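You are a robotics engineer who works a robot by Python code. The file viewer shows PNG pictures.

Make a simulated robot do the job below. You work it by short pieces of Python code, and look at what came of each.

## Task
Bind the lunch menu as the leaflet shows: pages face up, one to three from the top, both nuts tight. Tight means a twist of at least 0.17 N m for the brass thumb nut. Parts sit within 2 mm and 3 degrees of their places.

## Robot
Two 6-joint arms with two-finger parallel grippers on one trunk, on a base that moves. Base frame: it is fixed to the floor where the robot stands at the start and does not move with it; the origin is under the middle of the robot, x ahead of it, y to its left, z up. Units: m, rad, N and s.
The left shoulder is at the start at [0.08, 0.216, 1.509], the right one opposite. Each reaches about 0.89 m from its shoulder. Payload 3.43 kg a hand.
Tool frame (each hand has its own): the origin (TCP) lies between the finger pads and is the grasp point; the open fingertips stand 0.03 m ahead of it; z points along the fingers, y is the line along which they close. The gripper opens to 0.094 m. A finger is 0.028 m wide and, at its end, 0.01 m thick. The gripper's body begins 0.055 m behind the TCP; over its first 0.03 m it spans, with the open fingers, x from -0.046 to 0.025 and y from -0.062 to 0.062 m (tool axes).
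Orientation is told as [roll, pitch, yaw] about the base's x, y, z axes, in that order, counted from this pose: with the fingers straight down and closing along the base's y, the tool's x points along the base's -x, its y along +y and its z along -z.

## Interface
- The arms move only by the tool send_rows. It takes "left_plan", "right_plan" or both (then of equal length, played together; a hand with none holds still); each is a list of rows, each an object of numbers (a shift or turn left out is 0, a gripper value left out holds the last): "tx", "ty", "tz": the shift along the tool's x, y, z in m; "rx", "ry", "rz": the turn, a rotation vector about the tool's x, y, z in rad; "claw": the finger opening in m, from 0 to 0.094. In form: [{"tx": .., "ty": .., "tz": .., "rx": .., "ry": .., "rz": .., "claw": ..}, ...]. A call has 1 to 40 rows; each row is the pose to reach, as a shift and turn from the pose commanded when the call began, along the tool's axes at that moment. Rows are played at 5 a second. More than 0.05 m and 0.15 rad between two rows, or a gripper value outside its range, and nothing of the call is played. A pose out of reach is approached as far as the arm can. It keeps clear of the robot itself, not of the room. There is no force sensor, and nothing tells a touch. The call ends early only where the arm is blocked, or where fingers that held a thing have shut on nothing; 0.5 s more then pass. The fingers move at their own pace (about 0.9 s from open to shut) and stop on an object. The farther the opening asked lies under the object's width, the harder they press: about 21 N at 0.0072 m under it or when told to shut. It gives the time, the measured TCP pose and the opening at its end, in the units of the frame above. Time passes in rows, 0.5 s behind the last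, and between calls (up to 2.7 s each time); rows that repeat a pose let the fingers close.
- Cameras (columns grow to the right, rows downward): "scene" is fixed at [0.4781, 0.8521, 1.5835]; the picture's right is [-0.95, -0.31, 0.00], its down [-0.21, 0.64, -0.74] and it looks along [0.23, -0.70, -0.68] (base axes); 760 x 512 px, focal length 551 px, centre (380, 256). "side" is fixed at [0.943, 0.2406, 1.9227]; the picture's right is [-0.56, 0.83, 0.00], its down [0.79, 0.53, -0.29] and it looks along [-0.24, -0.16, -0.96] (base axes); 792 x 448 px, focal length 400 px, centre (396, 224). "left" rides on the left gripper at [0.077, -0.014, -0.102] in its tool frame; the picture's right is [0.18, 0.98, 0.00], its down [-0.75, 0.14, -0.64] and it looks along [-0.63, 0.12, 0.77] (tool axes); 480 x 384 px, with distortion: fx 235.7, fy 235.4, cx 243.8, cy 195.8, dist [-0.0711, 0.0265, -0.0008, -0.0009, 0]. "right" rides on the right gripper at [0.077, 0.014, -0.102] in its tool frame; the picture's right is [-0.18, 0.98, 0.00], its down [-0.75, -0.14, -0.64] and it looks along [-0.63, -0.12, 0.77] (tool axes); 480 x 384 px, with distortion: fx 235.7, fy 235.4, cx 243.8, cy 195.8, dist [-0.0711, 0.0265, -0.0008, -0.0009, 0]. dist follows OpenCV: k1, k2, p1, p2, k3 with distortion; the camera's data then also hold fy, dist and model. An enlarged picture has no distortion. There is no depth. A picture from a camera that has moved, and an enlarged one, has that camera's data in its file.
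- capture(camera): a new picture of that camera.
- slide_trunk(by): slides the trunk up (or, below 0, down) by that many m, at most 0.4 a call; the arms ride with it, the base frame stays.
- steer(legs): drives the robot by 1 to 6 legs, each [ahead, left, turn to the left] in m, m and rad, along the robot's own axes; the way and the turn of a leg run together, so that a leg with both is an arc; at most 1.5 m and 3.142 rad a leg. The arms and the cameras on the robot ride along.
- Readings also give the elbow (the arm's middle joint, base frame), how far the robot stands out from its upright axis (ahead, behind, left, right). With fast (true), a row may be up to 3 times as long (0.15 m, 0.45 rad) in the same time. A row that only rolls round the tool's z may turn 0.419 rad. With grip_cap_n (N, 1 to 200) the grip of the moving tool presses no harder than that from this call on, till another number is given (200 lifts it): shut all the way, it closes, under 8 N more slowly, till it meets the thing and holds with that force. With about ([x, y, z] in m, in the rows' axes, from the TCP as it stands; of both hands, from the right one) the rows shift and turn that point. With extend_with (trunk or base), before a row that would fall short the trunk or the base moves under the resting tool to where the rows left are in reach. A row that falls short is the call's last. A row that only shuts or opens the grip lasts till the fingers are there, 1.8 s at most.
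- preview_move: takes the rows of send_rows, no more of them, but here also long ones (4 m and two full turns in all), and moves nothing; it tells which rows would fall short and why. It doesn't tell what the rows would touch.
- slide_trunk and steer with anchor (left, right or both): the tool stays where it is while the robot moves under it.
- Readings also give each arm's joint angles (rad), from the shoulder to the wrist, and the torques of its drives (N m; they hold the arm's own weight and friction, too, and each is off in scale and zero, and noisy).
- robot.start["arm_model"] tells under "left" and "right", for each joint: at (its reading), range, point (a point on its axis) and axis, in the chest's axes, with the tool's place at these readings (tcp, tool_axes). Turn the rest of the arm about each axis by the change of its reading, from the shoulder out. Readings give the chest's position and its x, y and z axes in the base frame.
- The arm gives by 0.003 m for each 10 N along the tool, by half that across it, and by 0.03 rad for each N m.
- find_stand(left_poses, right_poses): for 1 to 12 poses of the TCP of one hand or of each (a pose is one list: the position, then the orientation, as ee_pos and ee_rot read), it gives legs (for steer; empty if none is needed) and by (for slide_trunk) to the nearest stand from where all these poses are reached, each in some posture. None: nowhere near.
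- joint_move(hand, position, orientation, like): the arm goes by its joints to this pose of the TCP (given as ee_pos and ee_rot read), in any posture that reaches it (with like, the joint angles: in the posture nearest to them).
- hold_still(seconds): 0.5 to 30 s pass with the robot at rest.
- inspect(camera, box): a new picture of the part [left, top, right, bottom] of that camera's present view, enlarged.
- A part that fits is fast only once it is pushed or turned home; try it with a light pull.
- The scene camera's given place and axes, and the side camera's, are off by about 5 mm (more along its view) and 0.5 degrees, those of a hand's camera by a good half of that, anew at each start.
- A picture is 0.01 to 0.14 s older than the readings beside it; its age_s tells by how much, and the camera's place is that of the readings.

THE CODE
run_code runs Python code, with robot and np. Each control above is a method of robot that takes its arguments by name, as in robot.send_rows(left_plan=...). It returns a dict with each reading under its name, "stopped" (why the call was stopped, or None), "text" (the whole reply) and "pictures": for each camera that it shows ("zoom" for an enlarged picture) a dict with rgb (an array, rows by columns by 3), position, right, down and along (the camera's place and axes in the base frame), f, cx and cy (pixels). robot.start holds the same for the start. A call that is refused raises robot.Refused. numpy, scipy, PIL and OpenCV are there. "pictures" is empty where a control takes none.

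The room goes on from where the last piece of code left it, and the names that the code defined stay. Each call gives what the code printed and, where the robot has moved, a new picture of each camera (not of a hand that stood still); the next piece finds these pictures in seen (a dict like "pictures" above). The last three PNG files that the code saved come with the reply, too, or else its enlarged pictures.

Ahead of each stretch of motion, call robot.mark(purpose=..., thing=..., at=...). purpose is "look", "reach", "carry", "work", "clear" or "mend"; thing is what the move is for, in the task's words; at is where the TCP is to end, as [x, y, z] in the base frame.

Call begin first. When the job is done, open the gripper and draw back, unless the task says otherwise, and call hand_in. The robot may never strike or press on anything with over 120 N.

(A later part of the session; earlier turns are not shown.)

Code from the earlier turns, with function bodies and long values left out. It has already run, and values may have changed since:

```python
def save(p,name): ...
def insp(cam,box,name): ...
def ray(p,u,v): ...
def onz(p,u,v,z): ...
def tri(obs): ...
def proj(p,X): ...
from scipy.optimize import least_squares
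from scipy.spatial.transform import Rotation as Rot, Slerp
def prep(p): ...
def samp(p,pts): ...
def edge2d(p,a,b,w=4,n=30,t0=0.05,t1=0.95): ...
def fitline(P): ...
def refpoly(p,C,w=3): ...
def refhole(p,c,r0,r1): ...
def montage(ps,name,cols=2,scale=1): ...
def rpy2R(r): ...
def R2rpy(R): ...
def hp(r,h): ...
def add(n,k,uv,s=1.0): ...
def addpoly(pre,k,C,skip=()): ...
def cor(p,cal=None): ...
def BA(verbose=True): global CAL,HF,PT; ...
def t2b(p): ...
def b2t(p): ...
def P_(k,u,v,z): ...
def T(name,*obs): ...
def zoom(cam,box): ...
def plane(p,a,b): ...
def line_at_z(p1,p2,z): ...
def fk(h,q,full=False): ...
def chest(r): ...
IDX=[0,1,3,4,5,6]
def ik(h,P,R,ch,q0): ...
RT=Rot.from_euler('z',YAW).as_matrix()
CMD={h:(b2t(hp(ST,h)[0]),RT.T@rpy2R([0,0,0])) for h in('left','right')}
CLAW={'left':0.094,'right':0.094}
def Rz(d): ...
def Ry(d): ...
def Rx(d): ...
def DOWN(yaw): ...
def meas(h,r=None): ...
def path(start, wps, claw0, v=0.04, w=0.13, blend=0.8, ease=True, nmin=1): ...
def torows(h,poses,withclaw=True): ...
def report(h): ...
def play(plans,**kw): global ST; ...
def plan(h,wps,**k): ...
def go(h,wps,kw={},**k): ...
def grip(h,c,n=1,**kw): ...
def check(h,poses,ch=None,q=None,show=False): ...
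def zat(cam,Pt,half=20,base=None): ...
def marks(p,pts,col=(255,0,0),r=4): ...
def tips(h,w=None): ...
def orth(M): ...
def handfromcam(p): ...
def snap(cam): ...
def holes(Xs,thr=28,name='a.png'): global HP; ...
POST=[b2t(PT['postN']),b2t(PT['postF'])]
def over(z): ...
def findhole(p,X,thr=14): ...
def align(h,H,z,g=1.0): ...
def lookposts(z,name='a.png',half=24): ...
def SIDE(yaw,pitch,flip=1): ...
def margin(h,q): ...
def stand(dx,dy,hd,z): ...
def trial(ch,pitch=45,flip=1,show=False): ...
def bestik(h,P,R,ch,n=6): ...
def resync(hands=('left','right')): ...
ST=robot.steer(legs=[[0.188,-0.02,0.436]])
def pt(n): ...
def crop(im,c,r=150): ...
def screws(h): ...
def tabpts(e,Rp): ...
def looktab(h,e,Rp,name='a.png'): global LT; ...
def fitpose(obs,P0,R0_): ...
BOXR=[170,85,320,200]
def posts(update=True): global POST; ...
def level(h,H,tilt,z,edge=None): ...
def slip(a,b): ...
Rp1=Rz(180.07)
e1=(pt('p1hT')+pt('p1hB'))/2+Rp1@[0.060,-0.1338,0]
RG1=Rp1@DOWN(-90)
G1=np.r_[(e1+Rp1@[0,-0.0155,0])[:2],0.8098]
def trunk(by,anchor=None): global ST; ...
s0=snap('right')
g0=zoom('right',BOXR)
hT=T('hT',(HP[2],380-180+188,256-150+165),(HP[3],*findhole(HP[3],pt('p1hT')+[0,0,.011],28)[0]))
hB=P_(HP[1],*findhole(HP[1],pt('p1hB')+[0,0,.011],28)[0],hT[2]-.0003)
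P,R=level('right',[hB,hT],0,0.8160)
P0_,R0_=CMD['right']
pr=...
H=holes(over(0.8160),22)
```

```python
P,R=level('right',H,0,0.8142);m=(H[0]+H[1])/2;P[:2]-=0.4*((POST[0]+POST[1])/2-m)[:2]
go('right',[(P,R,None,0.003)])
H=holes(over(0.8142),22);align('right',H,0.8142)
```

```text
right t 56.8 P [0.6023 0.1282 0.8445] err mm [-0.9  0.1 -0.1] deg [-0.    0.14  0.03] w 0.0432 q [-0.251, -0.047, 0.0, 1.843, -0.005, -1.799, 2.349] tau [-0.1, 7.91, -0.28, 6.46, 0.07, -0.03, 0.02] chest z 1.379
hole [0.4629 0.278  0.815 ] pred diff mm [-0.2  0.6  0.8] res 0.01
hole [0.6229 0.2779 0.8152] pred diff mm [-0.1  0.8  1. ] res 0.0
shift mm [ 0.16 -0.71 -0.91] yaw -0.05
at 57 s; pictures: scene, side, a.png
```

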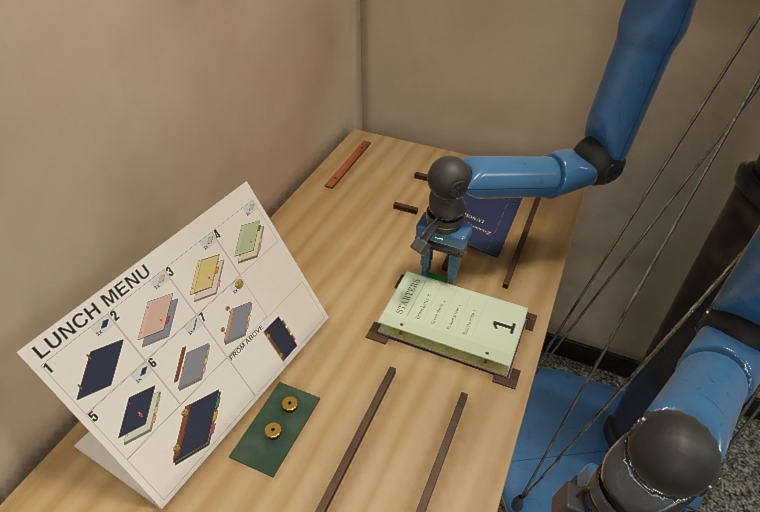

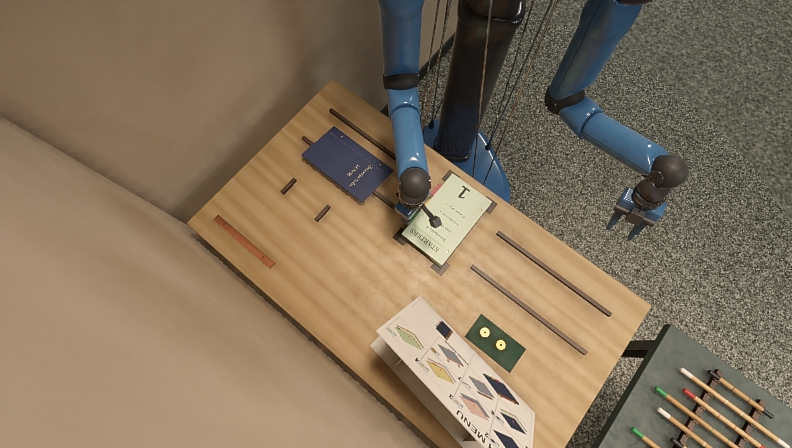

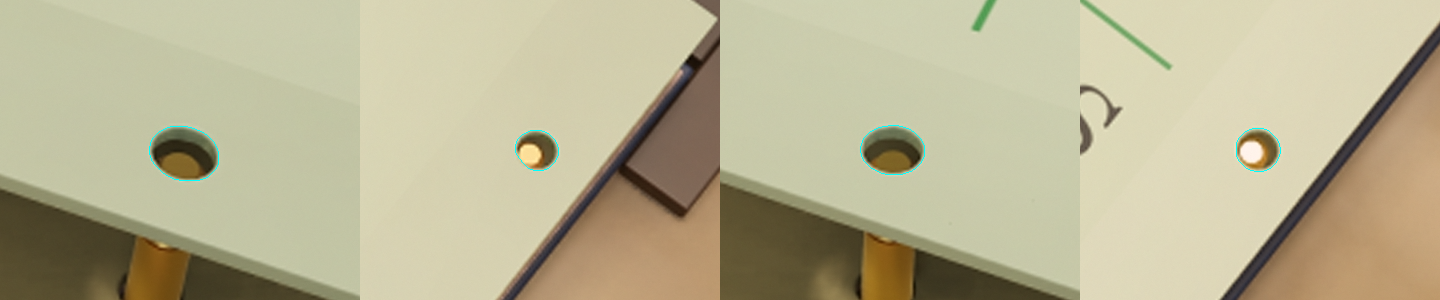

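```python
s0=snap('right');P,R=CMD['right'];P=P+[-0.0001,-0.0006,0]
play({'right':[(P-[0,0,d],R,None) for d in(.001,.003,.005,.0075)]})
sl=slip(s0,snap('right'));print(sl);lookposts(0.8076)
if np.hypot(*sl[0])<0.6:
    go('right',[(P-[0,0,0.0252],None,None,0.006)]);print(slip(s0,snap('right')));lookposts(0.7899,'b.png');save(zat('scene',[0.542,0.21,0.786],95),'c.png')
```

```text
right t 57.9 P [0.6033 0.1288 0.8356] err mm [ 0.2  1.3 -1.5] deg [-0.    0.14  0.03] w 0.0432 q [-0.251, -0.051, 0.0, 1.822, -0.005, -1.773, 2.349] tau [-0.34, 7.3, -0.33, 6.99, 0.09, 0.04, 0.04] chest z 1.379
((-0.017950523291517584, 0.014143818523663754), 0.9302647251553006)
right t 59.1 P [0.6037 0.1275 0.8206] err mm [0.5 0.  1.2] deg [0.06 0.14 0.08] w 0.0432 q [-0.25, -0.052, 0.0, 1.773, -0.003, -1.724, 2.347] tau [-0.21, 5.37, -0.26, 5.65, 0.33, -0.12, 0.03] chest z 1.3791
((0.009218256536456693, -0.011735644306547499), 0.9168989926208685)
at 59 s; pictures: scene, right, side, a.png, b.png, c.png
```

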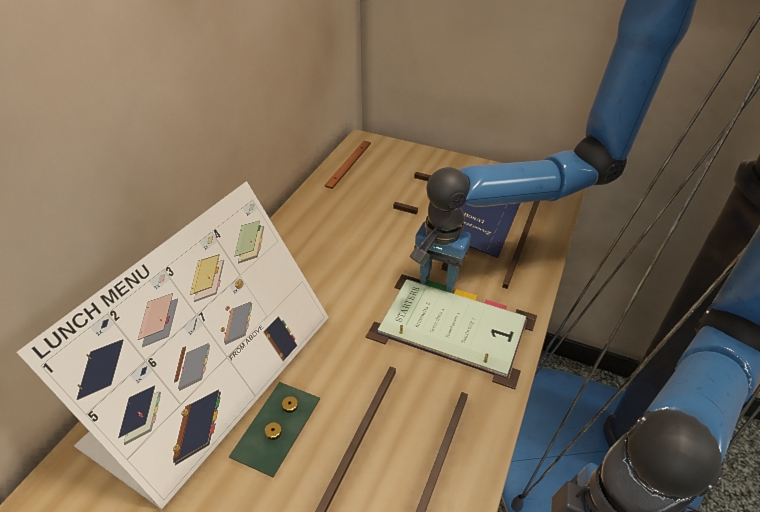

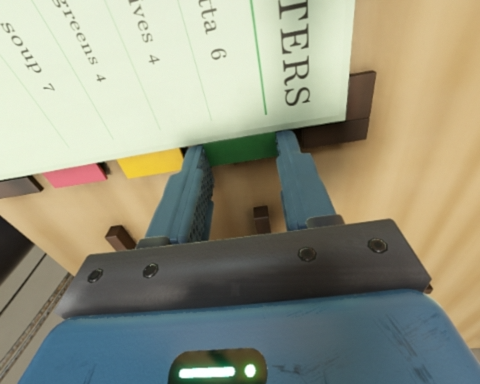

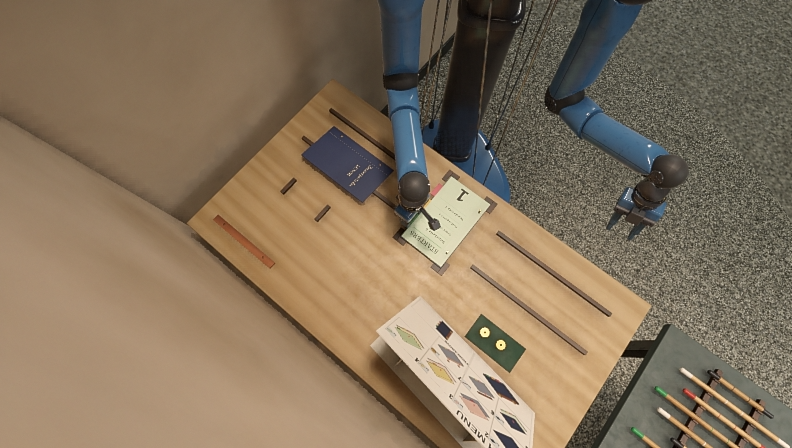

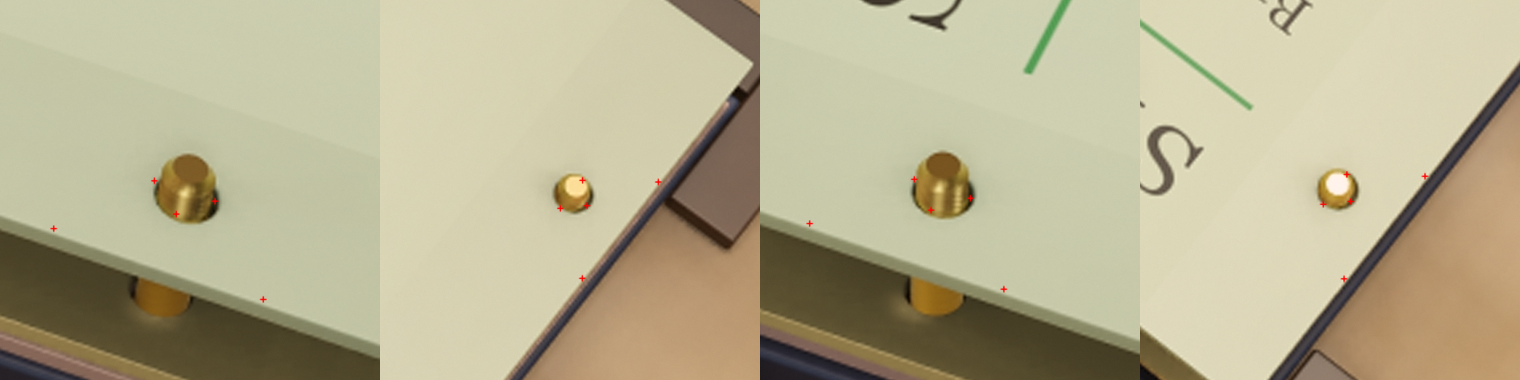

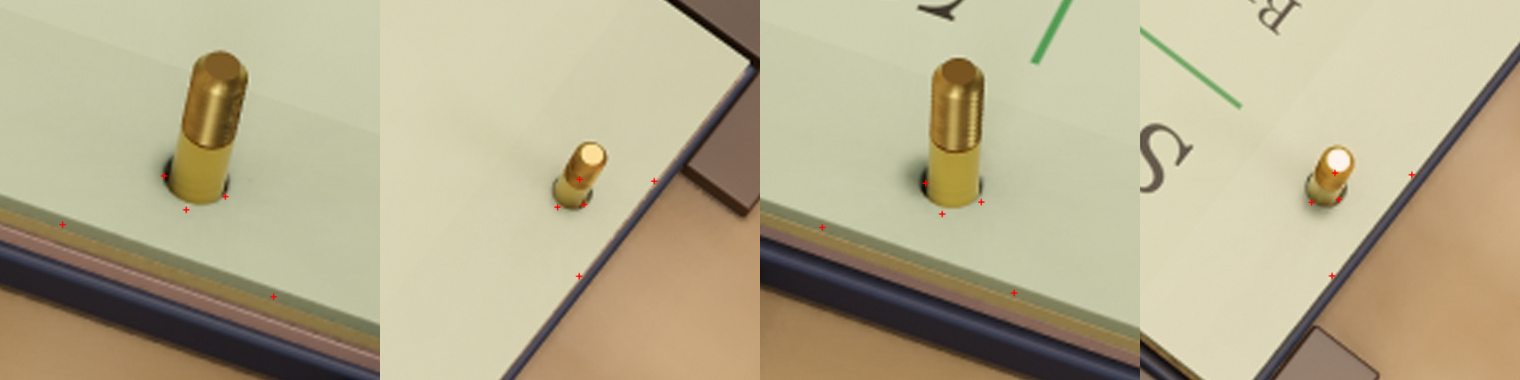

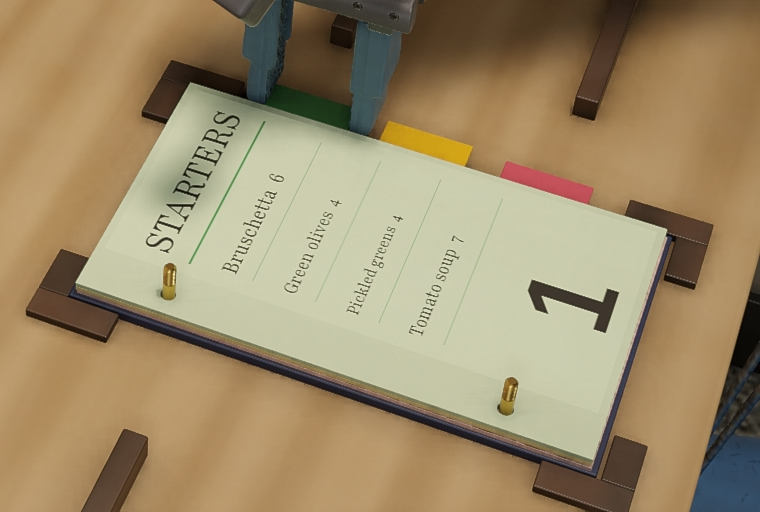

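```python
for n in['cvBL','cvBR','cvTL','cvTR','cvhB','cvhT']: print(n,pt(n))
print('block2',P_(snap('side'),326,205,.792),P_(snap('side'),317,220,.792))
def hookposes(h0,p1,w=0.034,d=0.016,vc=-0.133,u0=0.5135,z0=0.7797,W=0.149,th0=8.9,n=10):
    out=[]
    th1=p1+np.degrees((0.002+0.0015-w/2)/W)
    for s in np.linspace(0,1,n):
        h=h0+(p1-h0)*s;th=np.radians(th0+(th1-th0)*s);R=SIDE(180,h,-1)
        E=np.array([u0+W*np.cos(th),vc,z0+W*np.sin(th)])
        out.append((E-R@[0,w/2,0.03-d],R,w))
    return out
c0=chest(ST)
for z in(1.45,1.46,1.47,1.48,1.49,1.5):
    for h0,p1 in[(48,40),(48,36),(45,33),(42,30),(40,28)]:
        q=np.array([.6,.4,0,.8,0,-1.8,1.5]);Q_=[];E_=[]
        for P,R,_ in hookposes(h0,p1,n=3):
            q,e=ik('right',t2b(P),RT@R,(np.r_[c0[0][:2],z],c0[1]),q);Q_.append(q);E_.append(e)
        Q_=np.array(Q_);print(z,h0,p1,'err',round(max(E_)*1000,1),'q3',Q_[:,3].round(2),'q5',Q_[:,5].round(2))
```

```text
cvBL [ 0.5132 -0.2579  0.7819]
cvBR [ 0.6608 -0.2577  0.8048]
cvTL [ 0.5132 -0.009   0.7822]
cvTR [ 0.6602 -0.008   0.8048]
cvhB [ 0.5256 -0.2133  0.7839]
cvhT [ 0.5254 -0.0532  0.7838]
block2 [ 0.7326 -0.0925  0.792 ] [ 0.7845 -0.0816  0.792 ]
1.45 48 40 err 51.4 q3 [0.93 0.76 0.34] q5 [-1.97 -1.99 -1.99]
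1.45 48 36 err 33.8 q3 [0.93 0.68 0.31] q5 [-1.97 -1.99 -1.99]
1.45 45 33 err 20.5 q3 [0.82 0.58 0.29] q5 [-1.97 -1.99 -1.99]
1.45 42 30 err 7.3 q3 [0.7  0.51 0.28] q5 [-1.95 -1.99 -1.99]
1.45 40 28 err 1.3 q3 [0.59 0.45 0.22] q5 [-1.93 -1.97 -1.96]
1.46 48 40 err 45.3 q3 [0.86 0.8  0.42] q5 [-1.92 -1.99 -1.99]
1.46 48 36 err 27.9 q3 [0.86 0.72 0.37] q5 [-1.92 -1.99 -1.99]
1.46 45 33 err 14.8 q3 [0.75 0.63 0.35] q5 [-1.92 -1.99 -1.99]
1.46 42 30 err 1.6 q3 [0.6  0.51 0.33] q5 [-1.89 -1.96 -1.99]
1.46 40 28 err 6.4 q3 [0.45 0.22 0.22] q5 [-1.85 -1.83 -1.93]
1.47 48 40 err 38.5 q3 [0.79 0.82 0.5 ] q5 [-1.87 -1.99 -1.99]
1.47 48 36 err 21.5 q3 [0.79 0.76 0.44] q5 [-1.87 -1.99 -1.99]
1.47 45 33 err 8.6 q3 [0.65 0.64 0.41] q5 [-1.86 -1.97 -1.99]
1.47 42 30 err 2.7 q3 [0.45 0.22 0.22] q5 [-1.8 -1.8 -1.9]
1.47 40 28 err 11.6 q3 [0.22 0.22 0.22] q5 [-1.71 -1.81 -1.9 ]
1.48 48 40 err 31.2 q3 [0.7  0.84 0.58] q5 [-1.82 -1.99 -1.99]
1.48 48 36 err 14.7 q3 [0.7  0.73 0.5 ] q5 [-1.82 -1.96 -1.99]
1.48 45 33 err 2.0 q3 [0.54 0.51 0.46] q5 [-1.78 -1.9  -1.99]
1.48 42 30 err 7.9 q3 [0.22 0.22 0.22] q5 [-1.66 -1.77 -1.87]
1.48 40 28 err 16.8 q3 [0.22 0.22 0.22] q5 [-1.68 -1.78 -1.88]
1.49 48 40 err 23.3 q3 [0.6  0.79 0.65] q5 [-1.75 -1.95 -1.99]
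1.49 48 36 err 7.4 q3 [0.6  0.64 0.55] q5 [-1.75 -1.9  -1.99]
1.49 45 33 err 0.0 q3 [0.33 0.23 0.16] q5 [-1.66 -1.73 -1.81]
1.49 42 30 err 13.1 q3 [0.22 0.22 0.22] q5 [-1.63 -1.74 -1.85]
1.49 40 28 err 22.0 q3 [0.22 0.22 0.22] q5 [-1.65 -1.75 -1.85]
1.5 48 40 err 15.0 q3 [0.45 0.7  0.7 ] q5 [-1.66 -1.89 -1.99]
1.5 48 36 err 0.0 q3 [0.45 0.52 0.59] q5 [-1.66 -1.83 -1.99]
1.5 45 33 err 5.3 q3 [0.22 0.22 0.22] q5 [-1.58 -1.7  -1.82]
1.5 42 30 err 18.4 q3 [0.22 0.22 0.22] q5 [-1.6  -1.71 -1.82]
1.5 40 28 err 27.3 q3 [0.22 0.22 0.22] q5 [-1.62 -1.72 -1.82]
at 59 s; pictures: none, as the robot has not moved
```

```python
def HR(h,psi): return SIDE(180,h,-1)@Rot.from_euler('y',psi,degrees=True).as_matrix()
print(HR(30,30)[:,2],HR(30,30)[:,0])
def hookpose(h,th,psi,vc,w=0.034,d=0.016,u0=0.5135,z0=0.7797,W=0.149):
    R=HR(h,psi);E=np.array([u0+W*np.cos(np.radians(th)),vc,z0+W*np.sin(np.radians(th))]);return E-R@[0,w/2,0.03-d],R,w
def score(P,R,z):
    q,e=ik('right',t2b(P),RT@R,(np.r_[c0[0][:2],z],c0[1]),[.6,.3,0,.9,0.3,-1.8,1.5])
    return min((q[3]-.22)/2,2.007-abs(q[5]))-e*10,q
for psi,vc in [(0,-0.133),(20,-0.10),(30,-0.08),(30,-0.04),(40,-0.06),(45,-0.04),(55,-0.04)]:
    for z in(1.47,1.49,1.505):
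        a_=max([(score(*hookpose(h,8.9,psi,vc)[:2],z)+(h,)) for h in range(24,56,2)],key=lambda t:t[0])
        b_=max([(score(*hookpose(p,p-5.2,psi,vc)[:2],z)+(p,)) for p in range(18,44)],key=lambda t:t[0])
        print(psi,vc,z,'hook',a_[2],round(a_[0],2),'pinch',b_[2],round(b_[0],2),b_[1][IDX].round(2))
```

```text
[-0.75   0.5   -0.433] [0.433 0.866 0.25 ]
0 -0.133 1.47 hook 44 0.16 pinch 31 0.02 [ 0.58  0.57  0.38 -0.05 -1.98  1.52]
0 -0.133 1.49 hook 50 0.24 pinch 34 0.03 [ 0.59  0.5   0.5  -0.05 -1.98  1.52]
0 -0.133 1.505 hook 54 0.26 pinch 35 0.07 [ 0.59  0.55  0.36 -0.05 -1.87  1.52]
20 -0.1 1.47 hook 46 0.16 pinch 31 0.03 [ 0.68  0.56  0.38  0.24 -1.98  1.59]
20 -0.1 1.49 hook 52 0.25 pinch 34 0.04 [ 0.68  0.5   0.47  0.24 -1.96  1.58]
20 -0.1 1.505 hook 54 0.22 pinch 36 0.08 [ 0.68  0.48  0.49  0.24 -1.93  1.56]
30 -0.08 1.47 hook 46 0.19 pinch 31 0.03 [ 0.71  0.52  0.42  0.4  -1.98  1.64]
30 -0.08 1.49 hook 54 0.25 pinch 34 0.06 [ 0.72  0.48  0.47  0.39 -1.95  1.61]
30 -0.08 1.505 hook 54 0.17 pinch 36 0.09 [ 0.72  0.46  0.48  0.39 -1.91  1.59]
30 -0.04 1.47 hook 54 0.2 pinch 30 0.06 [ 0.62  0.55  0.34  0.47 -1.92  1.69]
30 -0.04 1.49 hook 54 0.27 pinch 33 0.1 [ 0.63  0.5   0.42  0.47 -1.9   1.68]
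30 -0.04 1.505 hook 54 0.2 pinch 35 0.1 [ 0.63  0.48  0.42  0.46 -1.86  1.65]
40 -0.06 1.47 hook 54 0.21 pinch 31 0.03 [ 0.75  0.47  0.46  0.56 -1.98  1.68]
40 -0.06 1.49 hook 54 0.2 pinch 34 0.08 [ 0.75  0.45  0.48  0.55 -1.93  1.64]
40 -0.06 1.505 hook 54 0.07 pinch 36 0.12 [ 0.76  0.44  0.46  0.54 -1.89  1.6 ]
45 -0.04 1.47 hook 54 0.23 pinch 30 0.08 [ 0.74  0.49  0.38  0.64 -1.92  1.7 ]
45 -0.04 1.49 hook 54 0.17 pinch 34 0.09 [ 0.74  0.41  0.51  0.65 -1.92  1.68]
45 -0.04 1.505 hook 54 -0.01 pinch 36 0.13 [ 0.75  0.41  0.48  0.63 -1.87  1.63]
55 -0.04 1.47 hook 54 0.2 pinch 30 0.07 [ 0.81  0.46  0.37  0.76 -1.9   1.68]
55 -0.04 1.49 hook 54 -0.03 pinch 34 0.11 [ 0.82  0.41  0.45  0.75 -1.89  1.64]
55 -0.04 1.505 hook 54 -0.11 pinch 37 0.14 [ 0.82  0.37  0.49  0.75 -1.87  1.6 ]
at 59 s; pictures: none, as the robot has not moved
```

```python
robot.mark(purpose='clear',thing='page one',at=list(t2b(CMD['right'][0]+[0,0,0.135])))
P,R=CMD['right']
play({'right':[(P,R,0.051),(P+[0,-0.001,0.003],R,None),(P+[0,-0.002,0.008],R,None)]})
trunk(0.128)
VC=-0.133
def arc(h0,p1,n=10,vc=VC):
    return [hookpose(h0+(p1-h0)*s,8.9+(p1-5.2-8.9)*s,0,vc) for s in np.linspace(0,1,n)]
for h0,p1 in [(50,36),(51,36.5),(52,37)]: print(h0,p1);check('right',arc(h0,p1,4),q=[.6,.3,0,.9,0,-1.8,1.5],show=True)
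lookposts(0.7893);posts()
```

```text
right t 60.6 P [0.6028 0.1264 0.829 ] err mm [-0.4  0.9  1.6] deg [0.17 0.14 0.08] w 0.051 q [-0.244, -0.058, 0.0, 1.799, -0.002, -1.745, 2.342] tau [-0.49, 6.97, -0.25, 6.81, 0.02, -0.06, 0.08] chest z 1.379
trunk None [0.1876, 0.0205, 1.5061]
left t 62.7 P [0.3021 0.599  1.0464] err mm [ 2.1 -1.   0.2] deg [-0.09  0.28  0.07] w 0.0451 q [0.688, -0.077, 0.0, 2.077, 0.152, -1.728, -1.084] tau [0.17, 6.35, 0.41, 4.5, 0.1, 0.14, 0.02] chest z 1.5061
right t 62.7 P [0.6024 0.1264 0.9549] err mm [-0.8  0.9  0.4] deg [0.17 0.14 0.08] w 0.051 q [-0.244, -0.058, 0.0, 1.798, -0.002, -1.744, 2.344] tau [-0.2, 7.43, -0.34, 6.73, 0.06, -0.08, 0.04] chest z 1.5061
50 36
[[ 0.59  0.44  0.52 -0.04 -1.65  1.52  0.  ]
 [ 0.59  0.47  0.5  -0.04 -1.75  1.52  0.  ]
 [ 0.59  0.48  0.5  -0.05 -1.84  1.52  0.  ]
 [ 0.59  0.48  0.52 -0.05 -1.94  1.52  0.  ]]
4 rows; max err mm 0.0 qmin [ 0.59  0.44  0.    0.5  -0.05 -1.94  1.52] qmax [ 0.59  0.48  0.    0.52 -0.04 -1.65  1.52]
51 36.5
[[ 0.59  0.41  0.58 -0.04 -1.67  1.52  0.  ]
 [ 0.59  0.43  0.57 -0.04 -1.77  1.52  0.  ]
 [ 0.59  0.45  0.57 -0.05 -1.86  1.52  0.  ]
 [ 0.59  0.45  0.57 -0.05 -1.96  1.52  0.  ]]
4 rows; max err mm 0.0 qmin [ 0.59  0.41  0.    0.57 -0.05 -1.96  1.52] qmax [ 0.59  0.45  0.    0.58 -0.04 -1.67  1.52]
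52 37
[[ 0.59  0.38  0.64 -0.04 -1.68  1.52  0.  ]
 [ 0.59  0.41  0.63 -0.04 -1.78  1.52  0.  ]
 [ 0.59  0.42  0.62 -0.05 -1.88  1.52  0.  ]
 [ 0.59  0.43  0.62 -0.05 -1.98  1.52  0.  ]]
4 rows; max err mm 0.0 qmin [ 0.59  0.38  0.    0.62 -0.05 -1.98  1.52] qmax [ 0.59  0.43  0.    0.64 -0.04 -1.68  1.52]
postN scene 0.97 [0.94 0.89 0.  ]
postN side 0.97 [0.88 0.85 0.  ]
postF scene 0.93 [0.98 0.52 0.  ]
postF side 0.98 [0.93 0.46 0.  ]
at 63 s; pictures: scene, right, left, side, a.png
```

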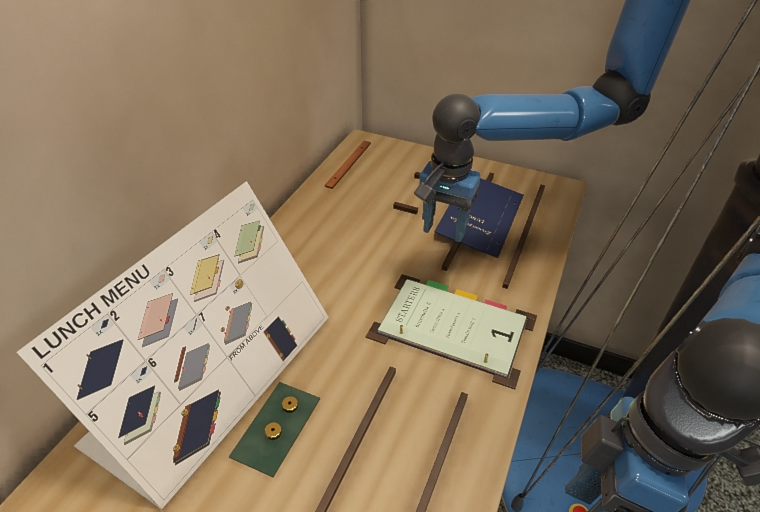

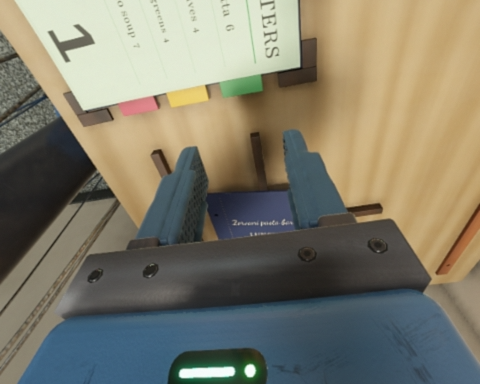

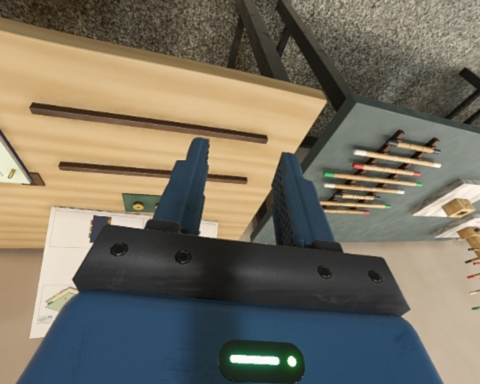

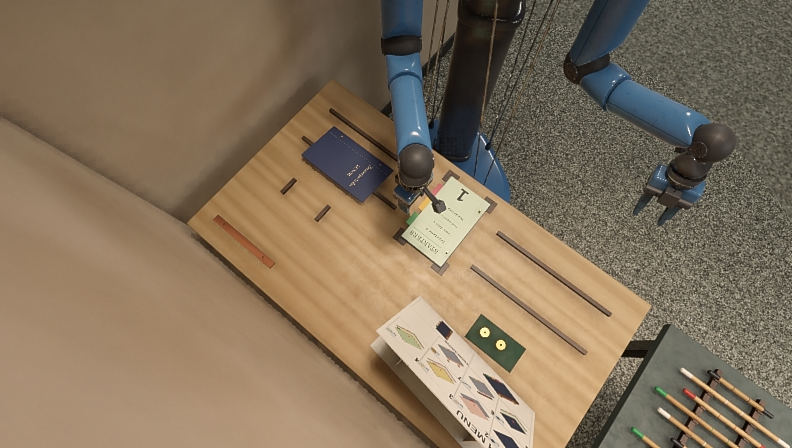

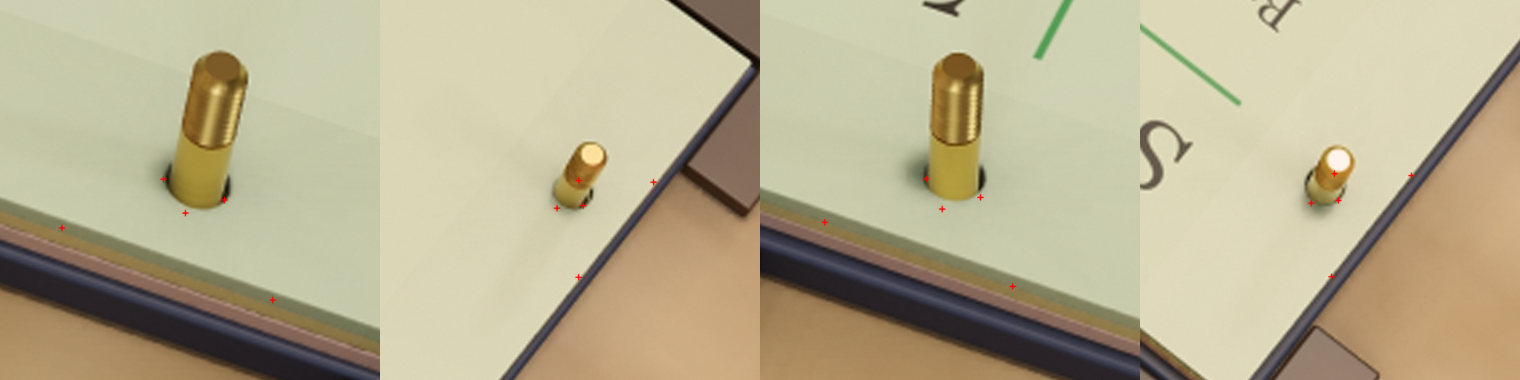

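```python
def tippose(u,z,h,w=0.034,vc=None):
    R=HR(h,0);return np.array([u,VC if vc is None else vc,z])-R@[0,w/2,0.03],R,w
W1=tippose(0.680,0.850,70);W2=tippose(0.670,0.811,57);W3=tippose(0.659,0.792,52)
appr=plan('right',[W1,W2+(0.015,)]);check('right',appr+[W3]+arc(50.5,36,8))
def fkT(h,q,ch=None):
    ch=ch or chest(ST);P,R=fk(h,q);return b2t(ch[0]+ch[1]@P),RT.T@ch[1]@orth(R)
qa=check('right',arc(50.5,36,8),q=[.6,.3,0,.9,0,-1.8,1.5])[-1]
qb,e=ik('right',t2b([0.56,0.07,0.875]),RT@SIDE(90,10,-1),chest(ST),[0.3,0,0,1,1.5,-1.4,2.5]);print(qa,qb,e)
def covercorners(P,R,d=0.016): return np.array([P+R@[sx*0.125,0.0015,0.03-d+t] for t in(0.149,0) for sx in(1,-1)])
sw=[]
for s in np.linspace(0,1,17):
    P,R=fkT('right',qa+(qb-qa)*s);sw.append((P,R,None));C=covercorners(P,R);print(round(s,2),P.round(3),C[0].round(3),C[1].round(3),C[2:,2].round(3))
pv=appr[::3]+[W2,W3]+arc(50.5,36,6)+sw[1::2]
print(robot.preview_move(right_plan=torows('right',pv))['text'])
```

```text
21 rows; max err mm 0.0 qmin [-0.2  -0.09  0.    0.52 -0.05 -1.94  1.51] qmax [ 0.59  0.48  0.    1.8   0.05 -1.66  2.31]
8 rows; max err mm 0.0 qmin [ 0.59  0.42  0.    0.52 -0.05 -1.94  1.52] qmax [ 0.59  0.48  0.    0.55 -0.04 -1.66  1.52]
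[ 0.5864  0.4806  0.      0.5155 -0.0495 -1.9376  1.5193] [ 0.6521 -0.1596  0.      1.0342  1.3585 -1.5521  2.4367] 8.097644889251744e-14
0.0 [ 0.643 -0.133  0.878] [ 0.512 -0.008  0.781] [ 0.512 -0.258  0.781] [0.869 0.869]
0.06 [ 0.632 -0.117  0.866] [0.514 0.022 0.77 ] [ 0.492 -0.227  0.763] [0.859 0.853]
0.12 [ 0.622 -0.1    0.855] [0.518 0.051 0.761] [ 0.474 -0.195  0.748] [0.852 0.838]
0.19 [ 0.612 -0.083  0.846] [0.524 0.079 0.756] [ 0.458 -0.161  0.735] [0.847 0.826]
0.25 [ 0.603 -0.066  0.839] [0.531 0.105 0.753] [ 0.443 -0.127  0.726] [0.843 0.816]
0.31 [ 0.596 -0.05   0.834] [0.54  0.13  0.752] [ 0.43  -0.092  0.72 ] [0.841 0.808]
0.38 [ 0.589 -0.034  0.83 ] [0.55  0.153 0.754] [ 0.419 -0.057  0.716] [0.84  0.802]
0.44 [ 0.582 -0.018  0.829] [0.561 0.173 0.758] [ 0.41  -0.021  0.716] [0.84  0.799]
0.5 [ 0.577 -0.003  0.828] [0.574 0.191 0.763] [0.404 0.013 0.72 ] [0.842 0.798]
0.56 [0.573 0.01  0.83 ] [0.587 0.206 0.77 ] [0.4   0.047 0.726] [0.844 0.799]
0.62 [0.569 0.023 0.833] [0.601 0.219 0.779] [0.398 0.08  0.735] [0.847 0.803]
0.69 [0.566 0.035 0.837] [0.616 0.228 0.789] [0.398 0.112 0.747] [0.851 0.809]
0.75 [0.564 0.045 0.843] [0.63  0.234 0.799] [0.401 0.141 0.762] [0.855 0.817]
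0.81 [0.562 0.053 0.849] [0.644 0.238 0.81 ] [0.406 0.168 0.779] [0.859 0.828]
0.88 [0.561 0.061 0.857] [0.659 0.238 0.822] [0.414 0.192 0.799] [0.863 0.84 ]
0.94 [0.56  0.066 0.866] [0.672 0.235 0.834] [0.423 0.213 0.821] [0.867 0.855]
1.0 [0.56  0.07  0.875] [0.685 0.23  0.845] [0.435 0.23  0.845] [0.871 0.871]
every row is in reach
at 63 s; pictures: scene, side
```

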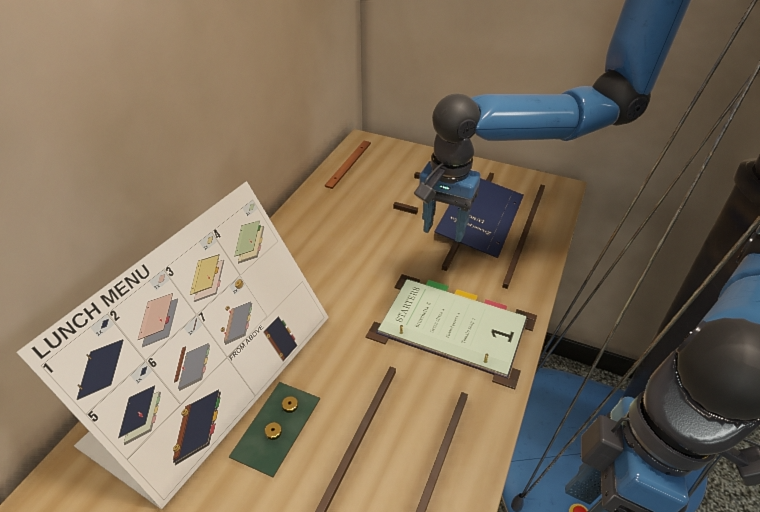

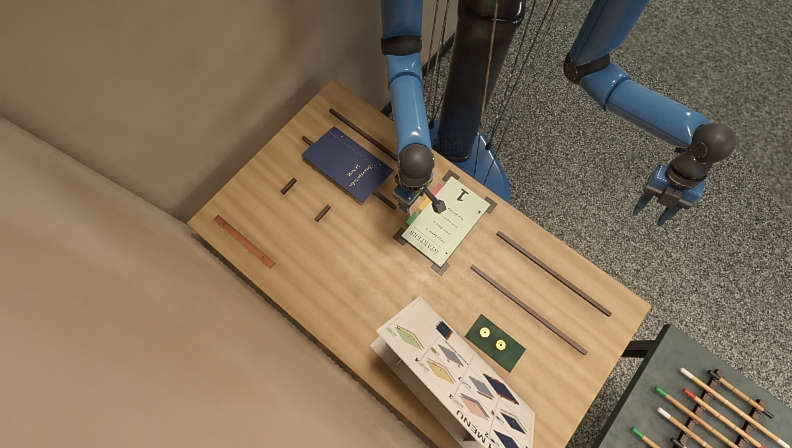

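```python
def swing(qa,Pend,pend=8,N=16,d=0.016):
    Pa,Ra=fkT('right',qa);pa=np.degrees(np.arcsin(-Ra[2,2]));out=[];q=qa.copy();za=covercorners(Pa,Ra,d)[:2,2].min()
    ss=np.array([min(1,(i+1)/3,(N-i)/3) for i in range(N)]);ss=np.cumsum(ss)/ss.sum()
    for s in ss:
        sp=s**1.8;Pd=Pa+(np.array(Pend)-Pa)*np.array([sp,s,s])+[0,0.02*np.sin(np.pi*s),0.022*np.sin(np.pi*s)]
        Rd=SIDE(180-90*s,pa+(pend-pa)*s**1.3,-1);zc=za+(0.832-za)*min(1,s/0.62)
        def f(x):
            qq=np.zeros(7);qq[IDX]=x;P,R=fkT('right',qq);C=covercorners(P,R,d)
            return np.r_[P-Pd,0.35*Rot.from_matrix(R@Rd.T).as_rotvec(),10*np.minimum(0,C[:2,2]-zc)]
        lo=[-1.8,-1.1,0.44,-2.8,-1.945,-2.9];hi=[1.8,2.1,2.5,2.8,1.9,2.9]
        x=least_squares(f,np.clip(q[IDX],np.array(lo)+1e-3,np.array(hi)-1e-3),bounds=(lo,hi)).x;q=np.zeros(7);q[IDX]=x
        P,R=fkT('right',q);C=covercorners(P,R,d);print(round(s,2),x.round(2),P.round(3),C[0].round(3),C[1].round(3));out.append((P,R,None))
    return out
sw=swing(qa,[0.55,0.105,0.862])
pv=appr[::3]+[W2,W3]+arc(50.5,36,6)+sw
print(robot.preview_move(right_plan=torows('right',pv))['text'])
```

```text
0.02 [ 0.58  0.48  0.52 -0.02 -1.94  1.55] [ 0.643 -0.126  0.879] [0.516 0.004 0.783] [ 0.507 -0.246  0.783]
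0.07 [ 0.58  0.5   0.49  0.05 -1.94  1.63] [ 0.643 -0.112  0.881] [0.525 0.028 0.787] [ 0.497 -0.221  0.787]
0.14 [ 0.58  0.5   0.46  0.16 -1.94  1.73] [ 0.643 -0.09   0.884] [0.539 0.062 0.793] [ 0.483 -0.182  0.793]
0.21 [ 0.57  0.5   0.46  0.27 -1.94  1.83] [ 0.641 -0.069  0.885] [0.552 0.094 0.799] [ 0.47  -0.142  0.799]
0.29 [ 0.57  0.48  0.48  0.38 -1.94  1.92] [ 0.639 -0.049  0.886] [0.566 0.125 0.804] [ 0.458 -0.101  0.804]
0.36 [ 0.57  0.44  0.52  0.49 -1.94  2.02] [ 0.635 -0.029  0.887] [0.58  0.153 0.81 ] [ 0.447 -0.059  0.81 ]
0.43 [ 0.57  0.38  0.6   0.61 -1.94  2.13] [ 0.63  -0.009  0.888] [0.593 0.18  0.816] [ 0.438 -0.016  0.816]
0.5 [ 0.57  0.28  0.75  0.73 -1.94  2.25] [0.62  0.009 0.89 ] [0.604 0.202 0.822] [0.427 0.026 0.822]
0.57 [ 0.58  0.2   0.86  0.83 -1.92  2.34] [0.609 0.023 0.891] [0.613 0.218 0.828] [0.418 0.062 0.828]
0.64 [ 0.58  0.14  0.9   0.93 -1.87  2.4 ] [0.601 0.038 0.889] [0.626 0.234 0.832] [0.414 0.101 0.832]
0.71 [ 0.58  0.08  0.92  1.03 -1.79  2.43] [0.592 0.053 0.884] [0.638 0.246 0.832] [0.412 0.138 0.832]
0.79 [ 0.57  0.02  0.94  1.13 -1.71  2.45] [0.583 0.066 0.879] [0.649 0.256 0.834] [0.413 0.173 0.834]
0.86 [ 0.56 -0.03  0.95  1.24 -1.63  2.45] [0.572 0.08  0.874] [0.659 0.262 0.835] [0.415 0.206 0.835]
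0.93 [ 0.53 -0.08  0.94  1.36 -1.53  2.42] [0.562 0.092 0.868] [0.668 0.265 0.837] [0.419 0.237 0.837]
0.98 [ 0.5  -0.11  0.92  1.45 -1.47  2.38] [0.554 0.101 0.864] [0.673 0.266 0.837] [0.423 0.257 0.837]
1.0 [ 0.48 -0.13  0.91  1.51 -1.44  2.36] [0.55  0.105 0.862] [0.675 0.266 0.838] [0.425 0.266 0.838]
every row is in reach
at 63 s; pictures: scene, side
```

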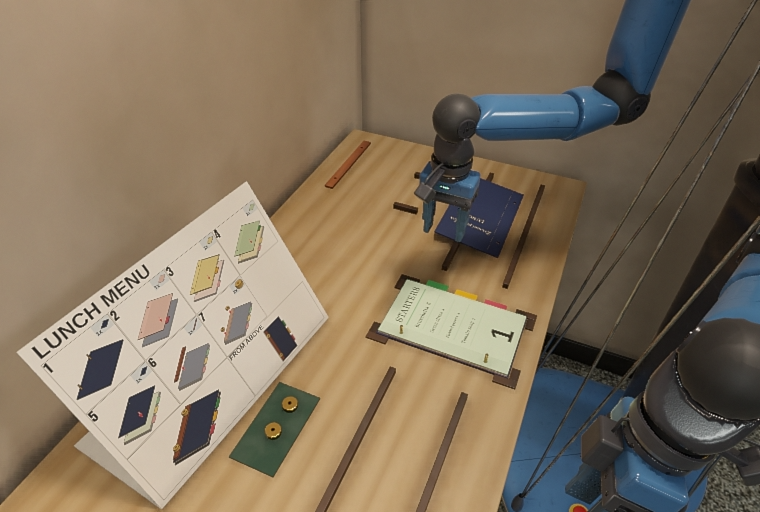

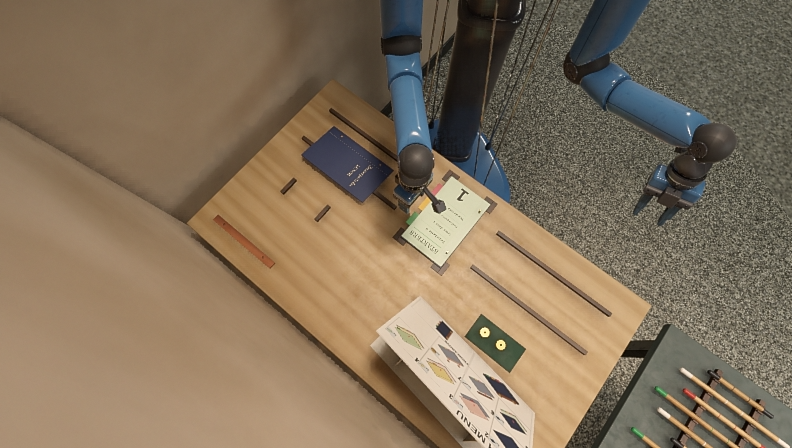

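```python
robot.mark(purpose='reach',thing='front cover',at=list(t2b(arc(50.5,36)[0][0])))
play({'right':appr})
def lookcover(C=None,c=None,name='a.png'):
    C=C if C is not None else [pt(n) for n in('cvBL','cvBR','cvTL','cvTR')];c=c if c is not None else [0.62,-0.133,0.82]
    global LC;LC=[zat('scene',c,75),zat('side',c,90)]
    montage([marks(p,list(C)+tips('right')) for p in LC],name)
lookcover()
```

```text
right t 65.6 P [ 0.6709 -0.1312  0.8468] err mm [-1.2  1.8  1.4] deg [ 0.17  0.06 -0.18] w 0.0325 q [0.588, 0.286, 0.0, 0.915, -0.031, -1.777, 1.515] tau [-0.61, 11.45, -0.2, 4.86, 0.13, -0.62, 0.07] chest z 1.5061
at 66 s; pictures: scene, right, side, a.png
```

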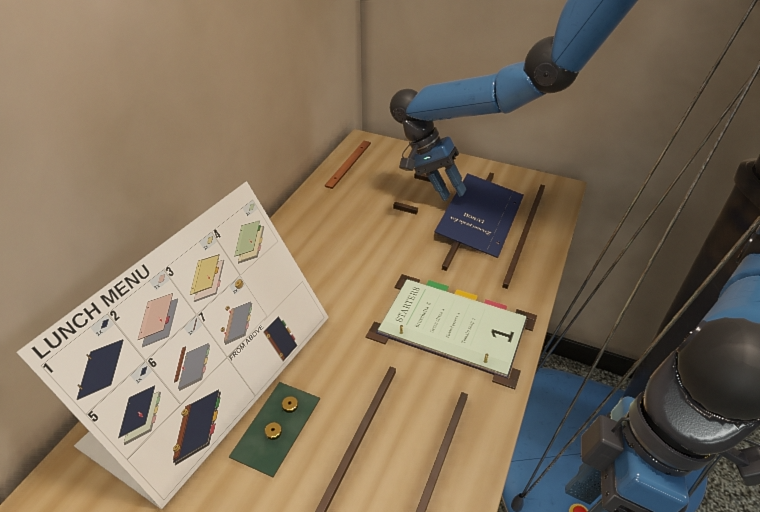

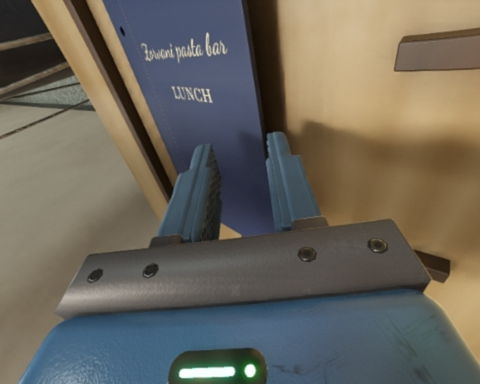

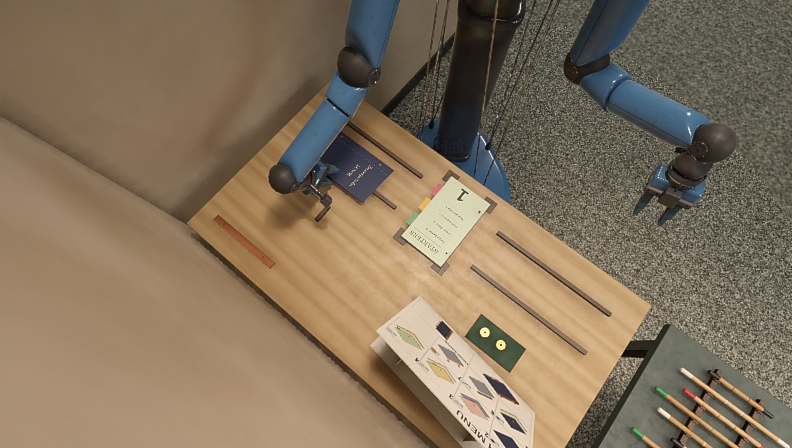

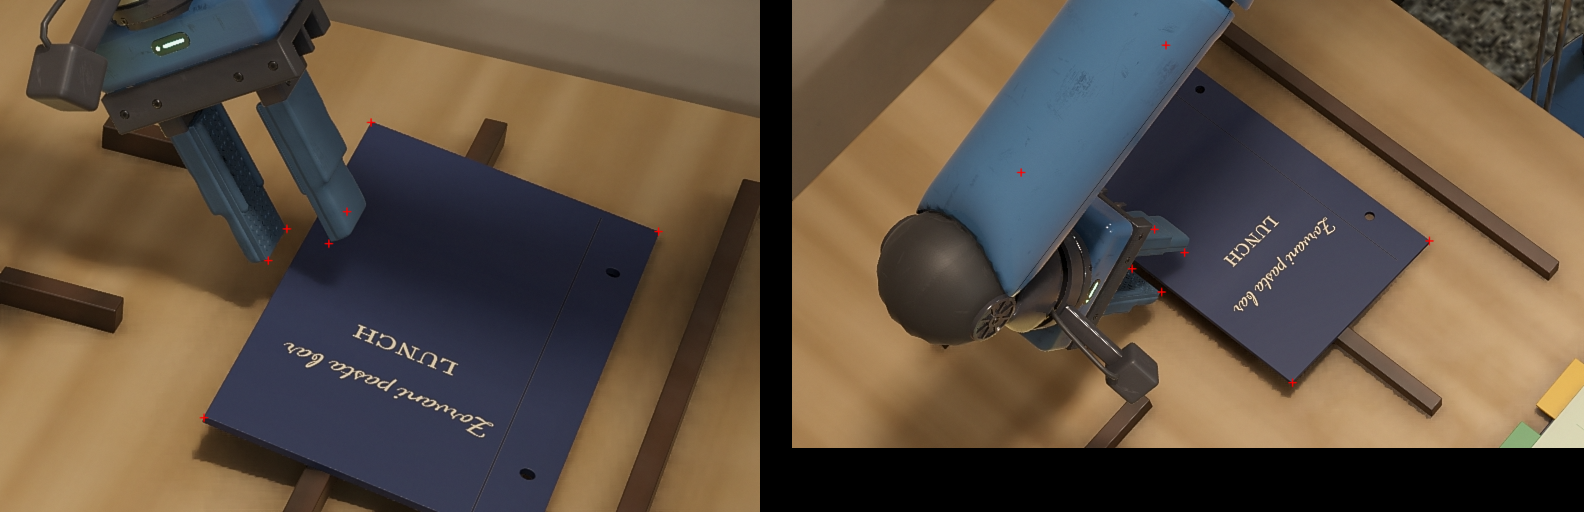

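```python
w_=0.0325;CLAW['right']=w_
def arcp(s,h0=50.5,p1=36): return hookpose(h0+(p1-h0)*s,8.9+(p1-4.9-8.9)*s,0,VC,w_,d=0.0165)
W3=tippose(0.659,0.7915,52,w_)
pr=plan('right',[W3+(0.008,),arcp(0)+(0.004,),arcp(0.25)+(0.004,)],blend=0.4);check('right',pr)
play({'right':pr})
def covat(th): return [np.array([0.5135+r*np.cos(np.radians(th))-0.003*np.sin(np.radians(th)),v,0.7797+r*np.sin(np.radians(th))+0.003*np.cos(np.radians(th))]) for v in(-0.258,-0.008) for r in(0,0.149)]
lookcover(covat(8.9+22.2*0.25))
```

```text
11 rows; max err mm 0.0 qmin [ 0.59  0.31  0.    0.52 -0.04 -1.75  1.51] qmax [ 0.59  0.45  0.    0.86 -0.03 -1.65  1.52]
right t 68.1 P [ 0.6537 -0.1322  0.8391] err mm [-1.5  0.8  1.3] deg [ 0.06  0.19 -0.07] w 0.0326 q [0.586, 0.442, 0.0, 0.545, -0.04, -1.74, 1.522] tau [-0.62, 13.04, -0.03, 4.22, -0.07, -1.06, 0.08] chest z 1.5061
at 68 s; pictures: scene, right, side, a.png
```

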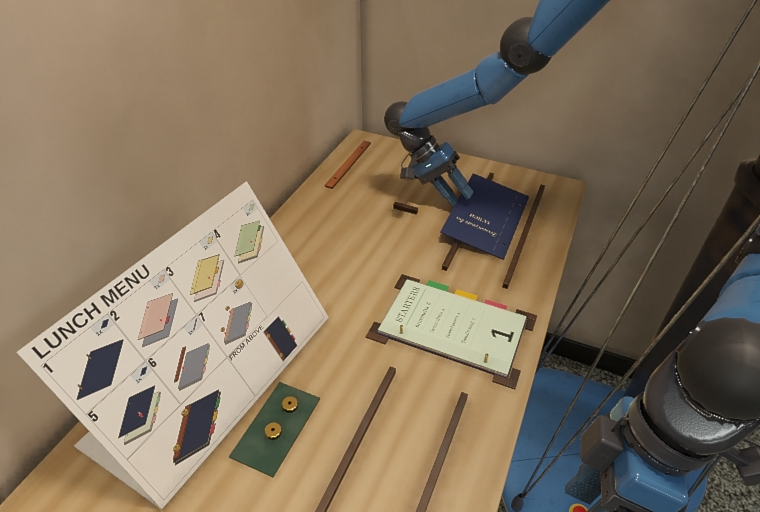

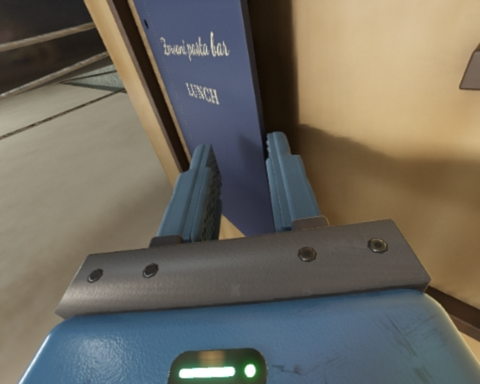

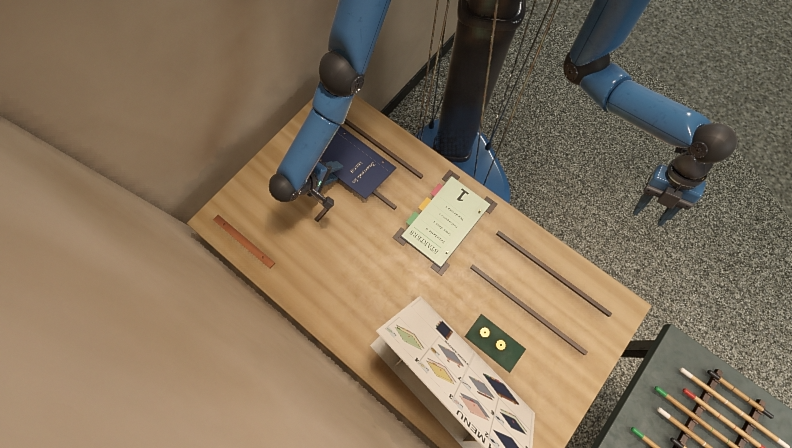

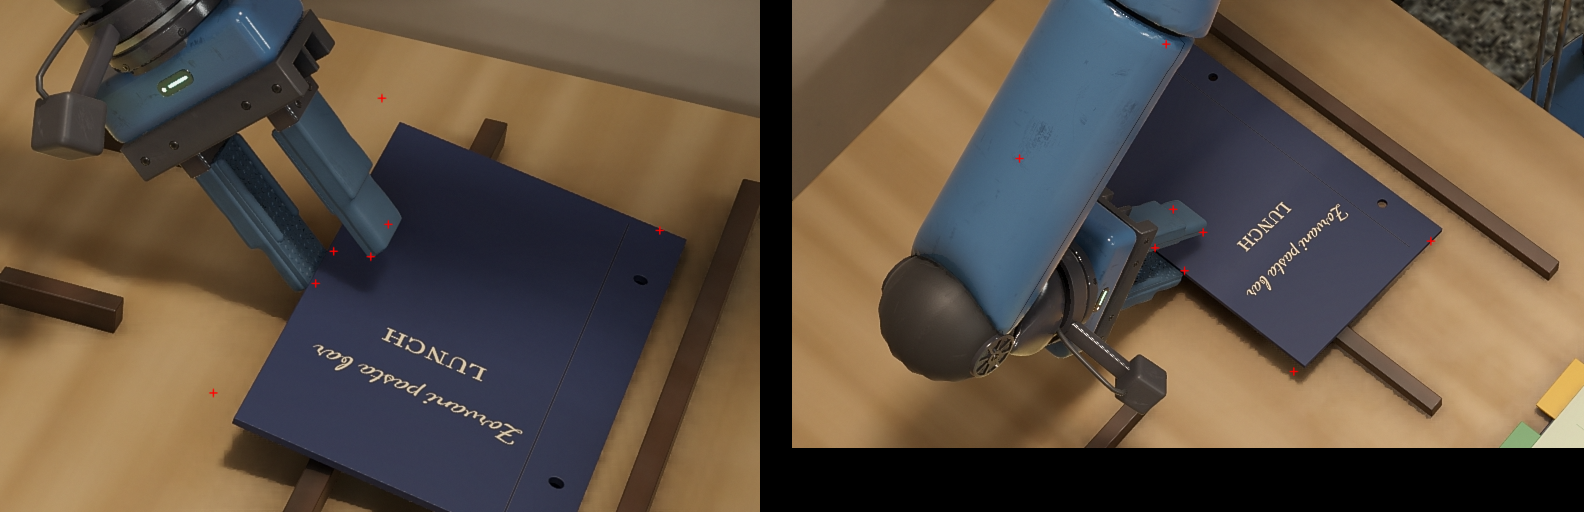

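```python
A1,A2=LC
TRc=T('TR',(A1,233,423),(A2,1305-792,365));TLc=T('hT',(A1,556.5,483),(A2,1383-792,203));T('hB',(A1,640.5,280),(A2,1213-792,77))
print('TL',P_(A2,1442-792,229,0.782),'BL',P_(A1,686,239,0.782),np.array(tips('right')))
a=zat('scene',[0.65,-0.133,0.805],28);b=zat('scene',[0.61,-0.008,0.79],35);c=zoom('right',[215,110,305,200])
montage([a,b],'a.png');montage([c],'b.png',1,2)
```

```text
TR [ 0.6464 -0.0087  0.8064] [0.9 0.9]
hT [ 0.512  -0.0524  0.7844] [0.2 0.2]
hB [ 0.512  -0.2128  0.784 ] [0.1 0.1]
TL [ 0.5003 -0.008   0.782 ] BL [ 0.4997 -0.2571  0.782 ] [[ 0.645  -0.1185  0.8061]
 [ 0.6213 -0.1185  0.8285]
 [ 0.6449 -0.1457  0.8061]
 [ 0.6212 -0.1457  0.8284]]
at 68 s; pictures: a.png, b.png
```

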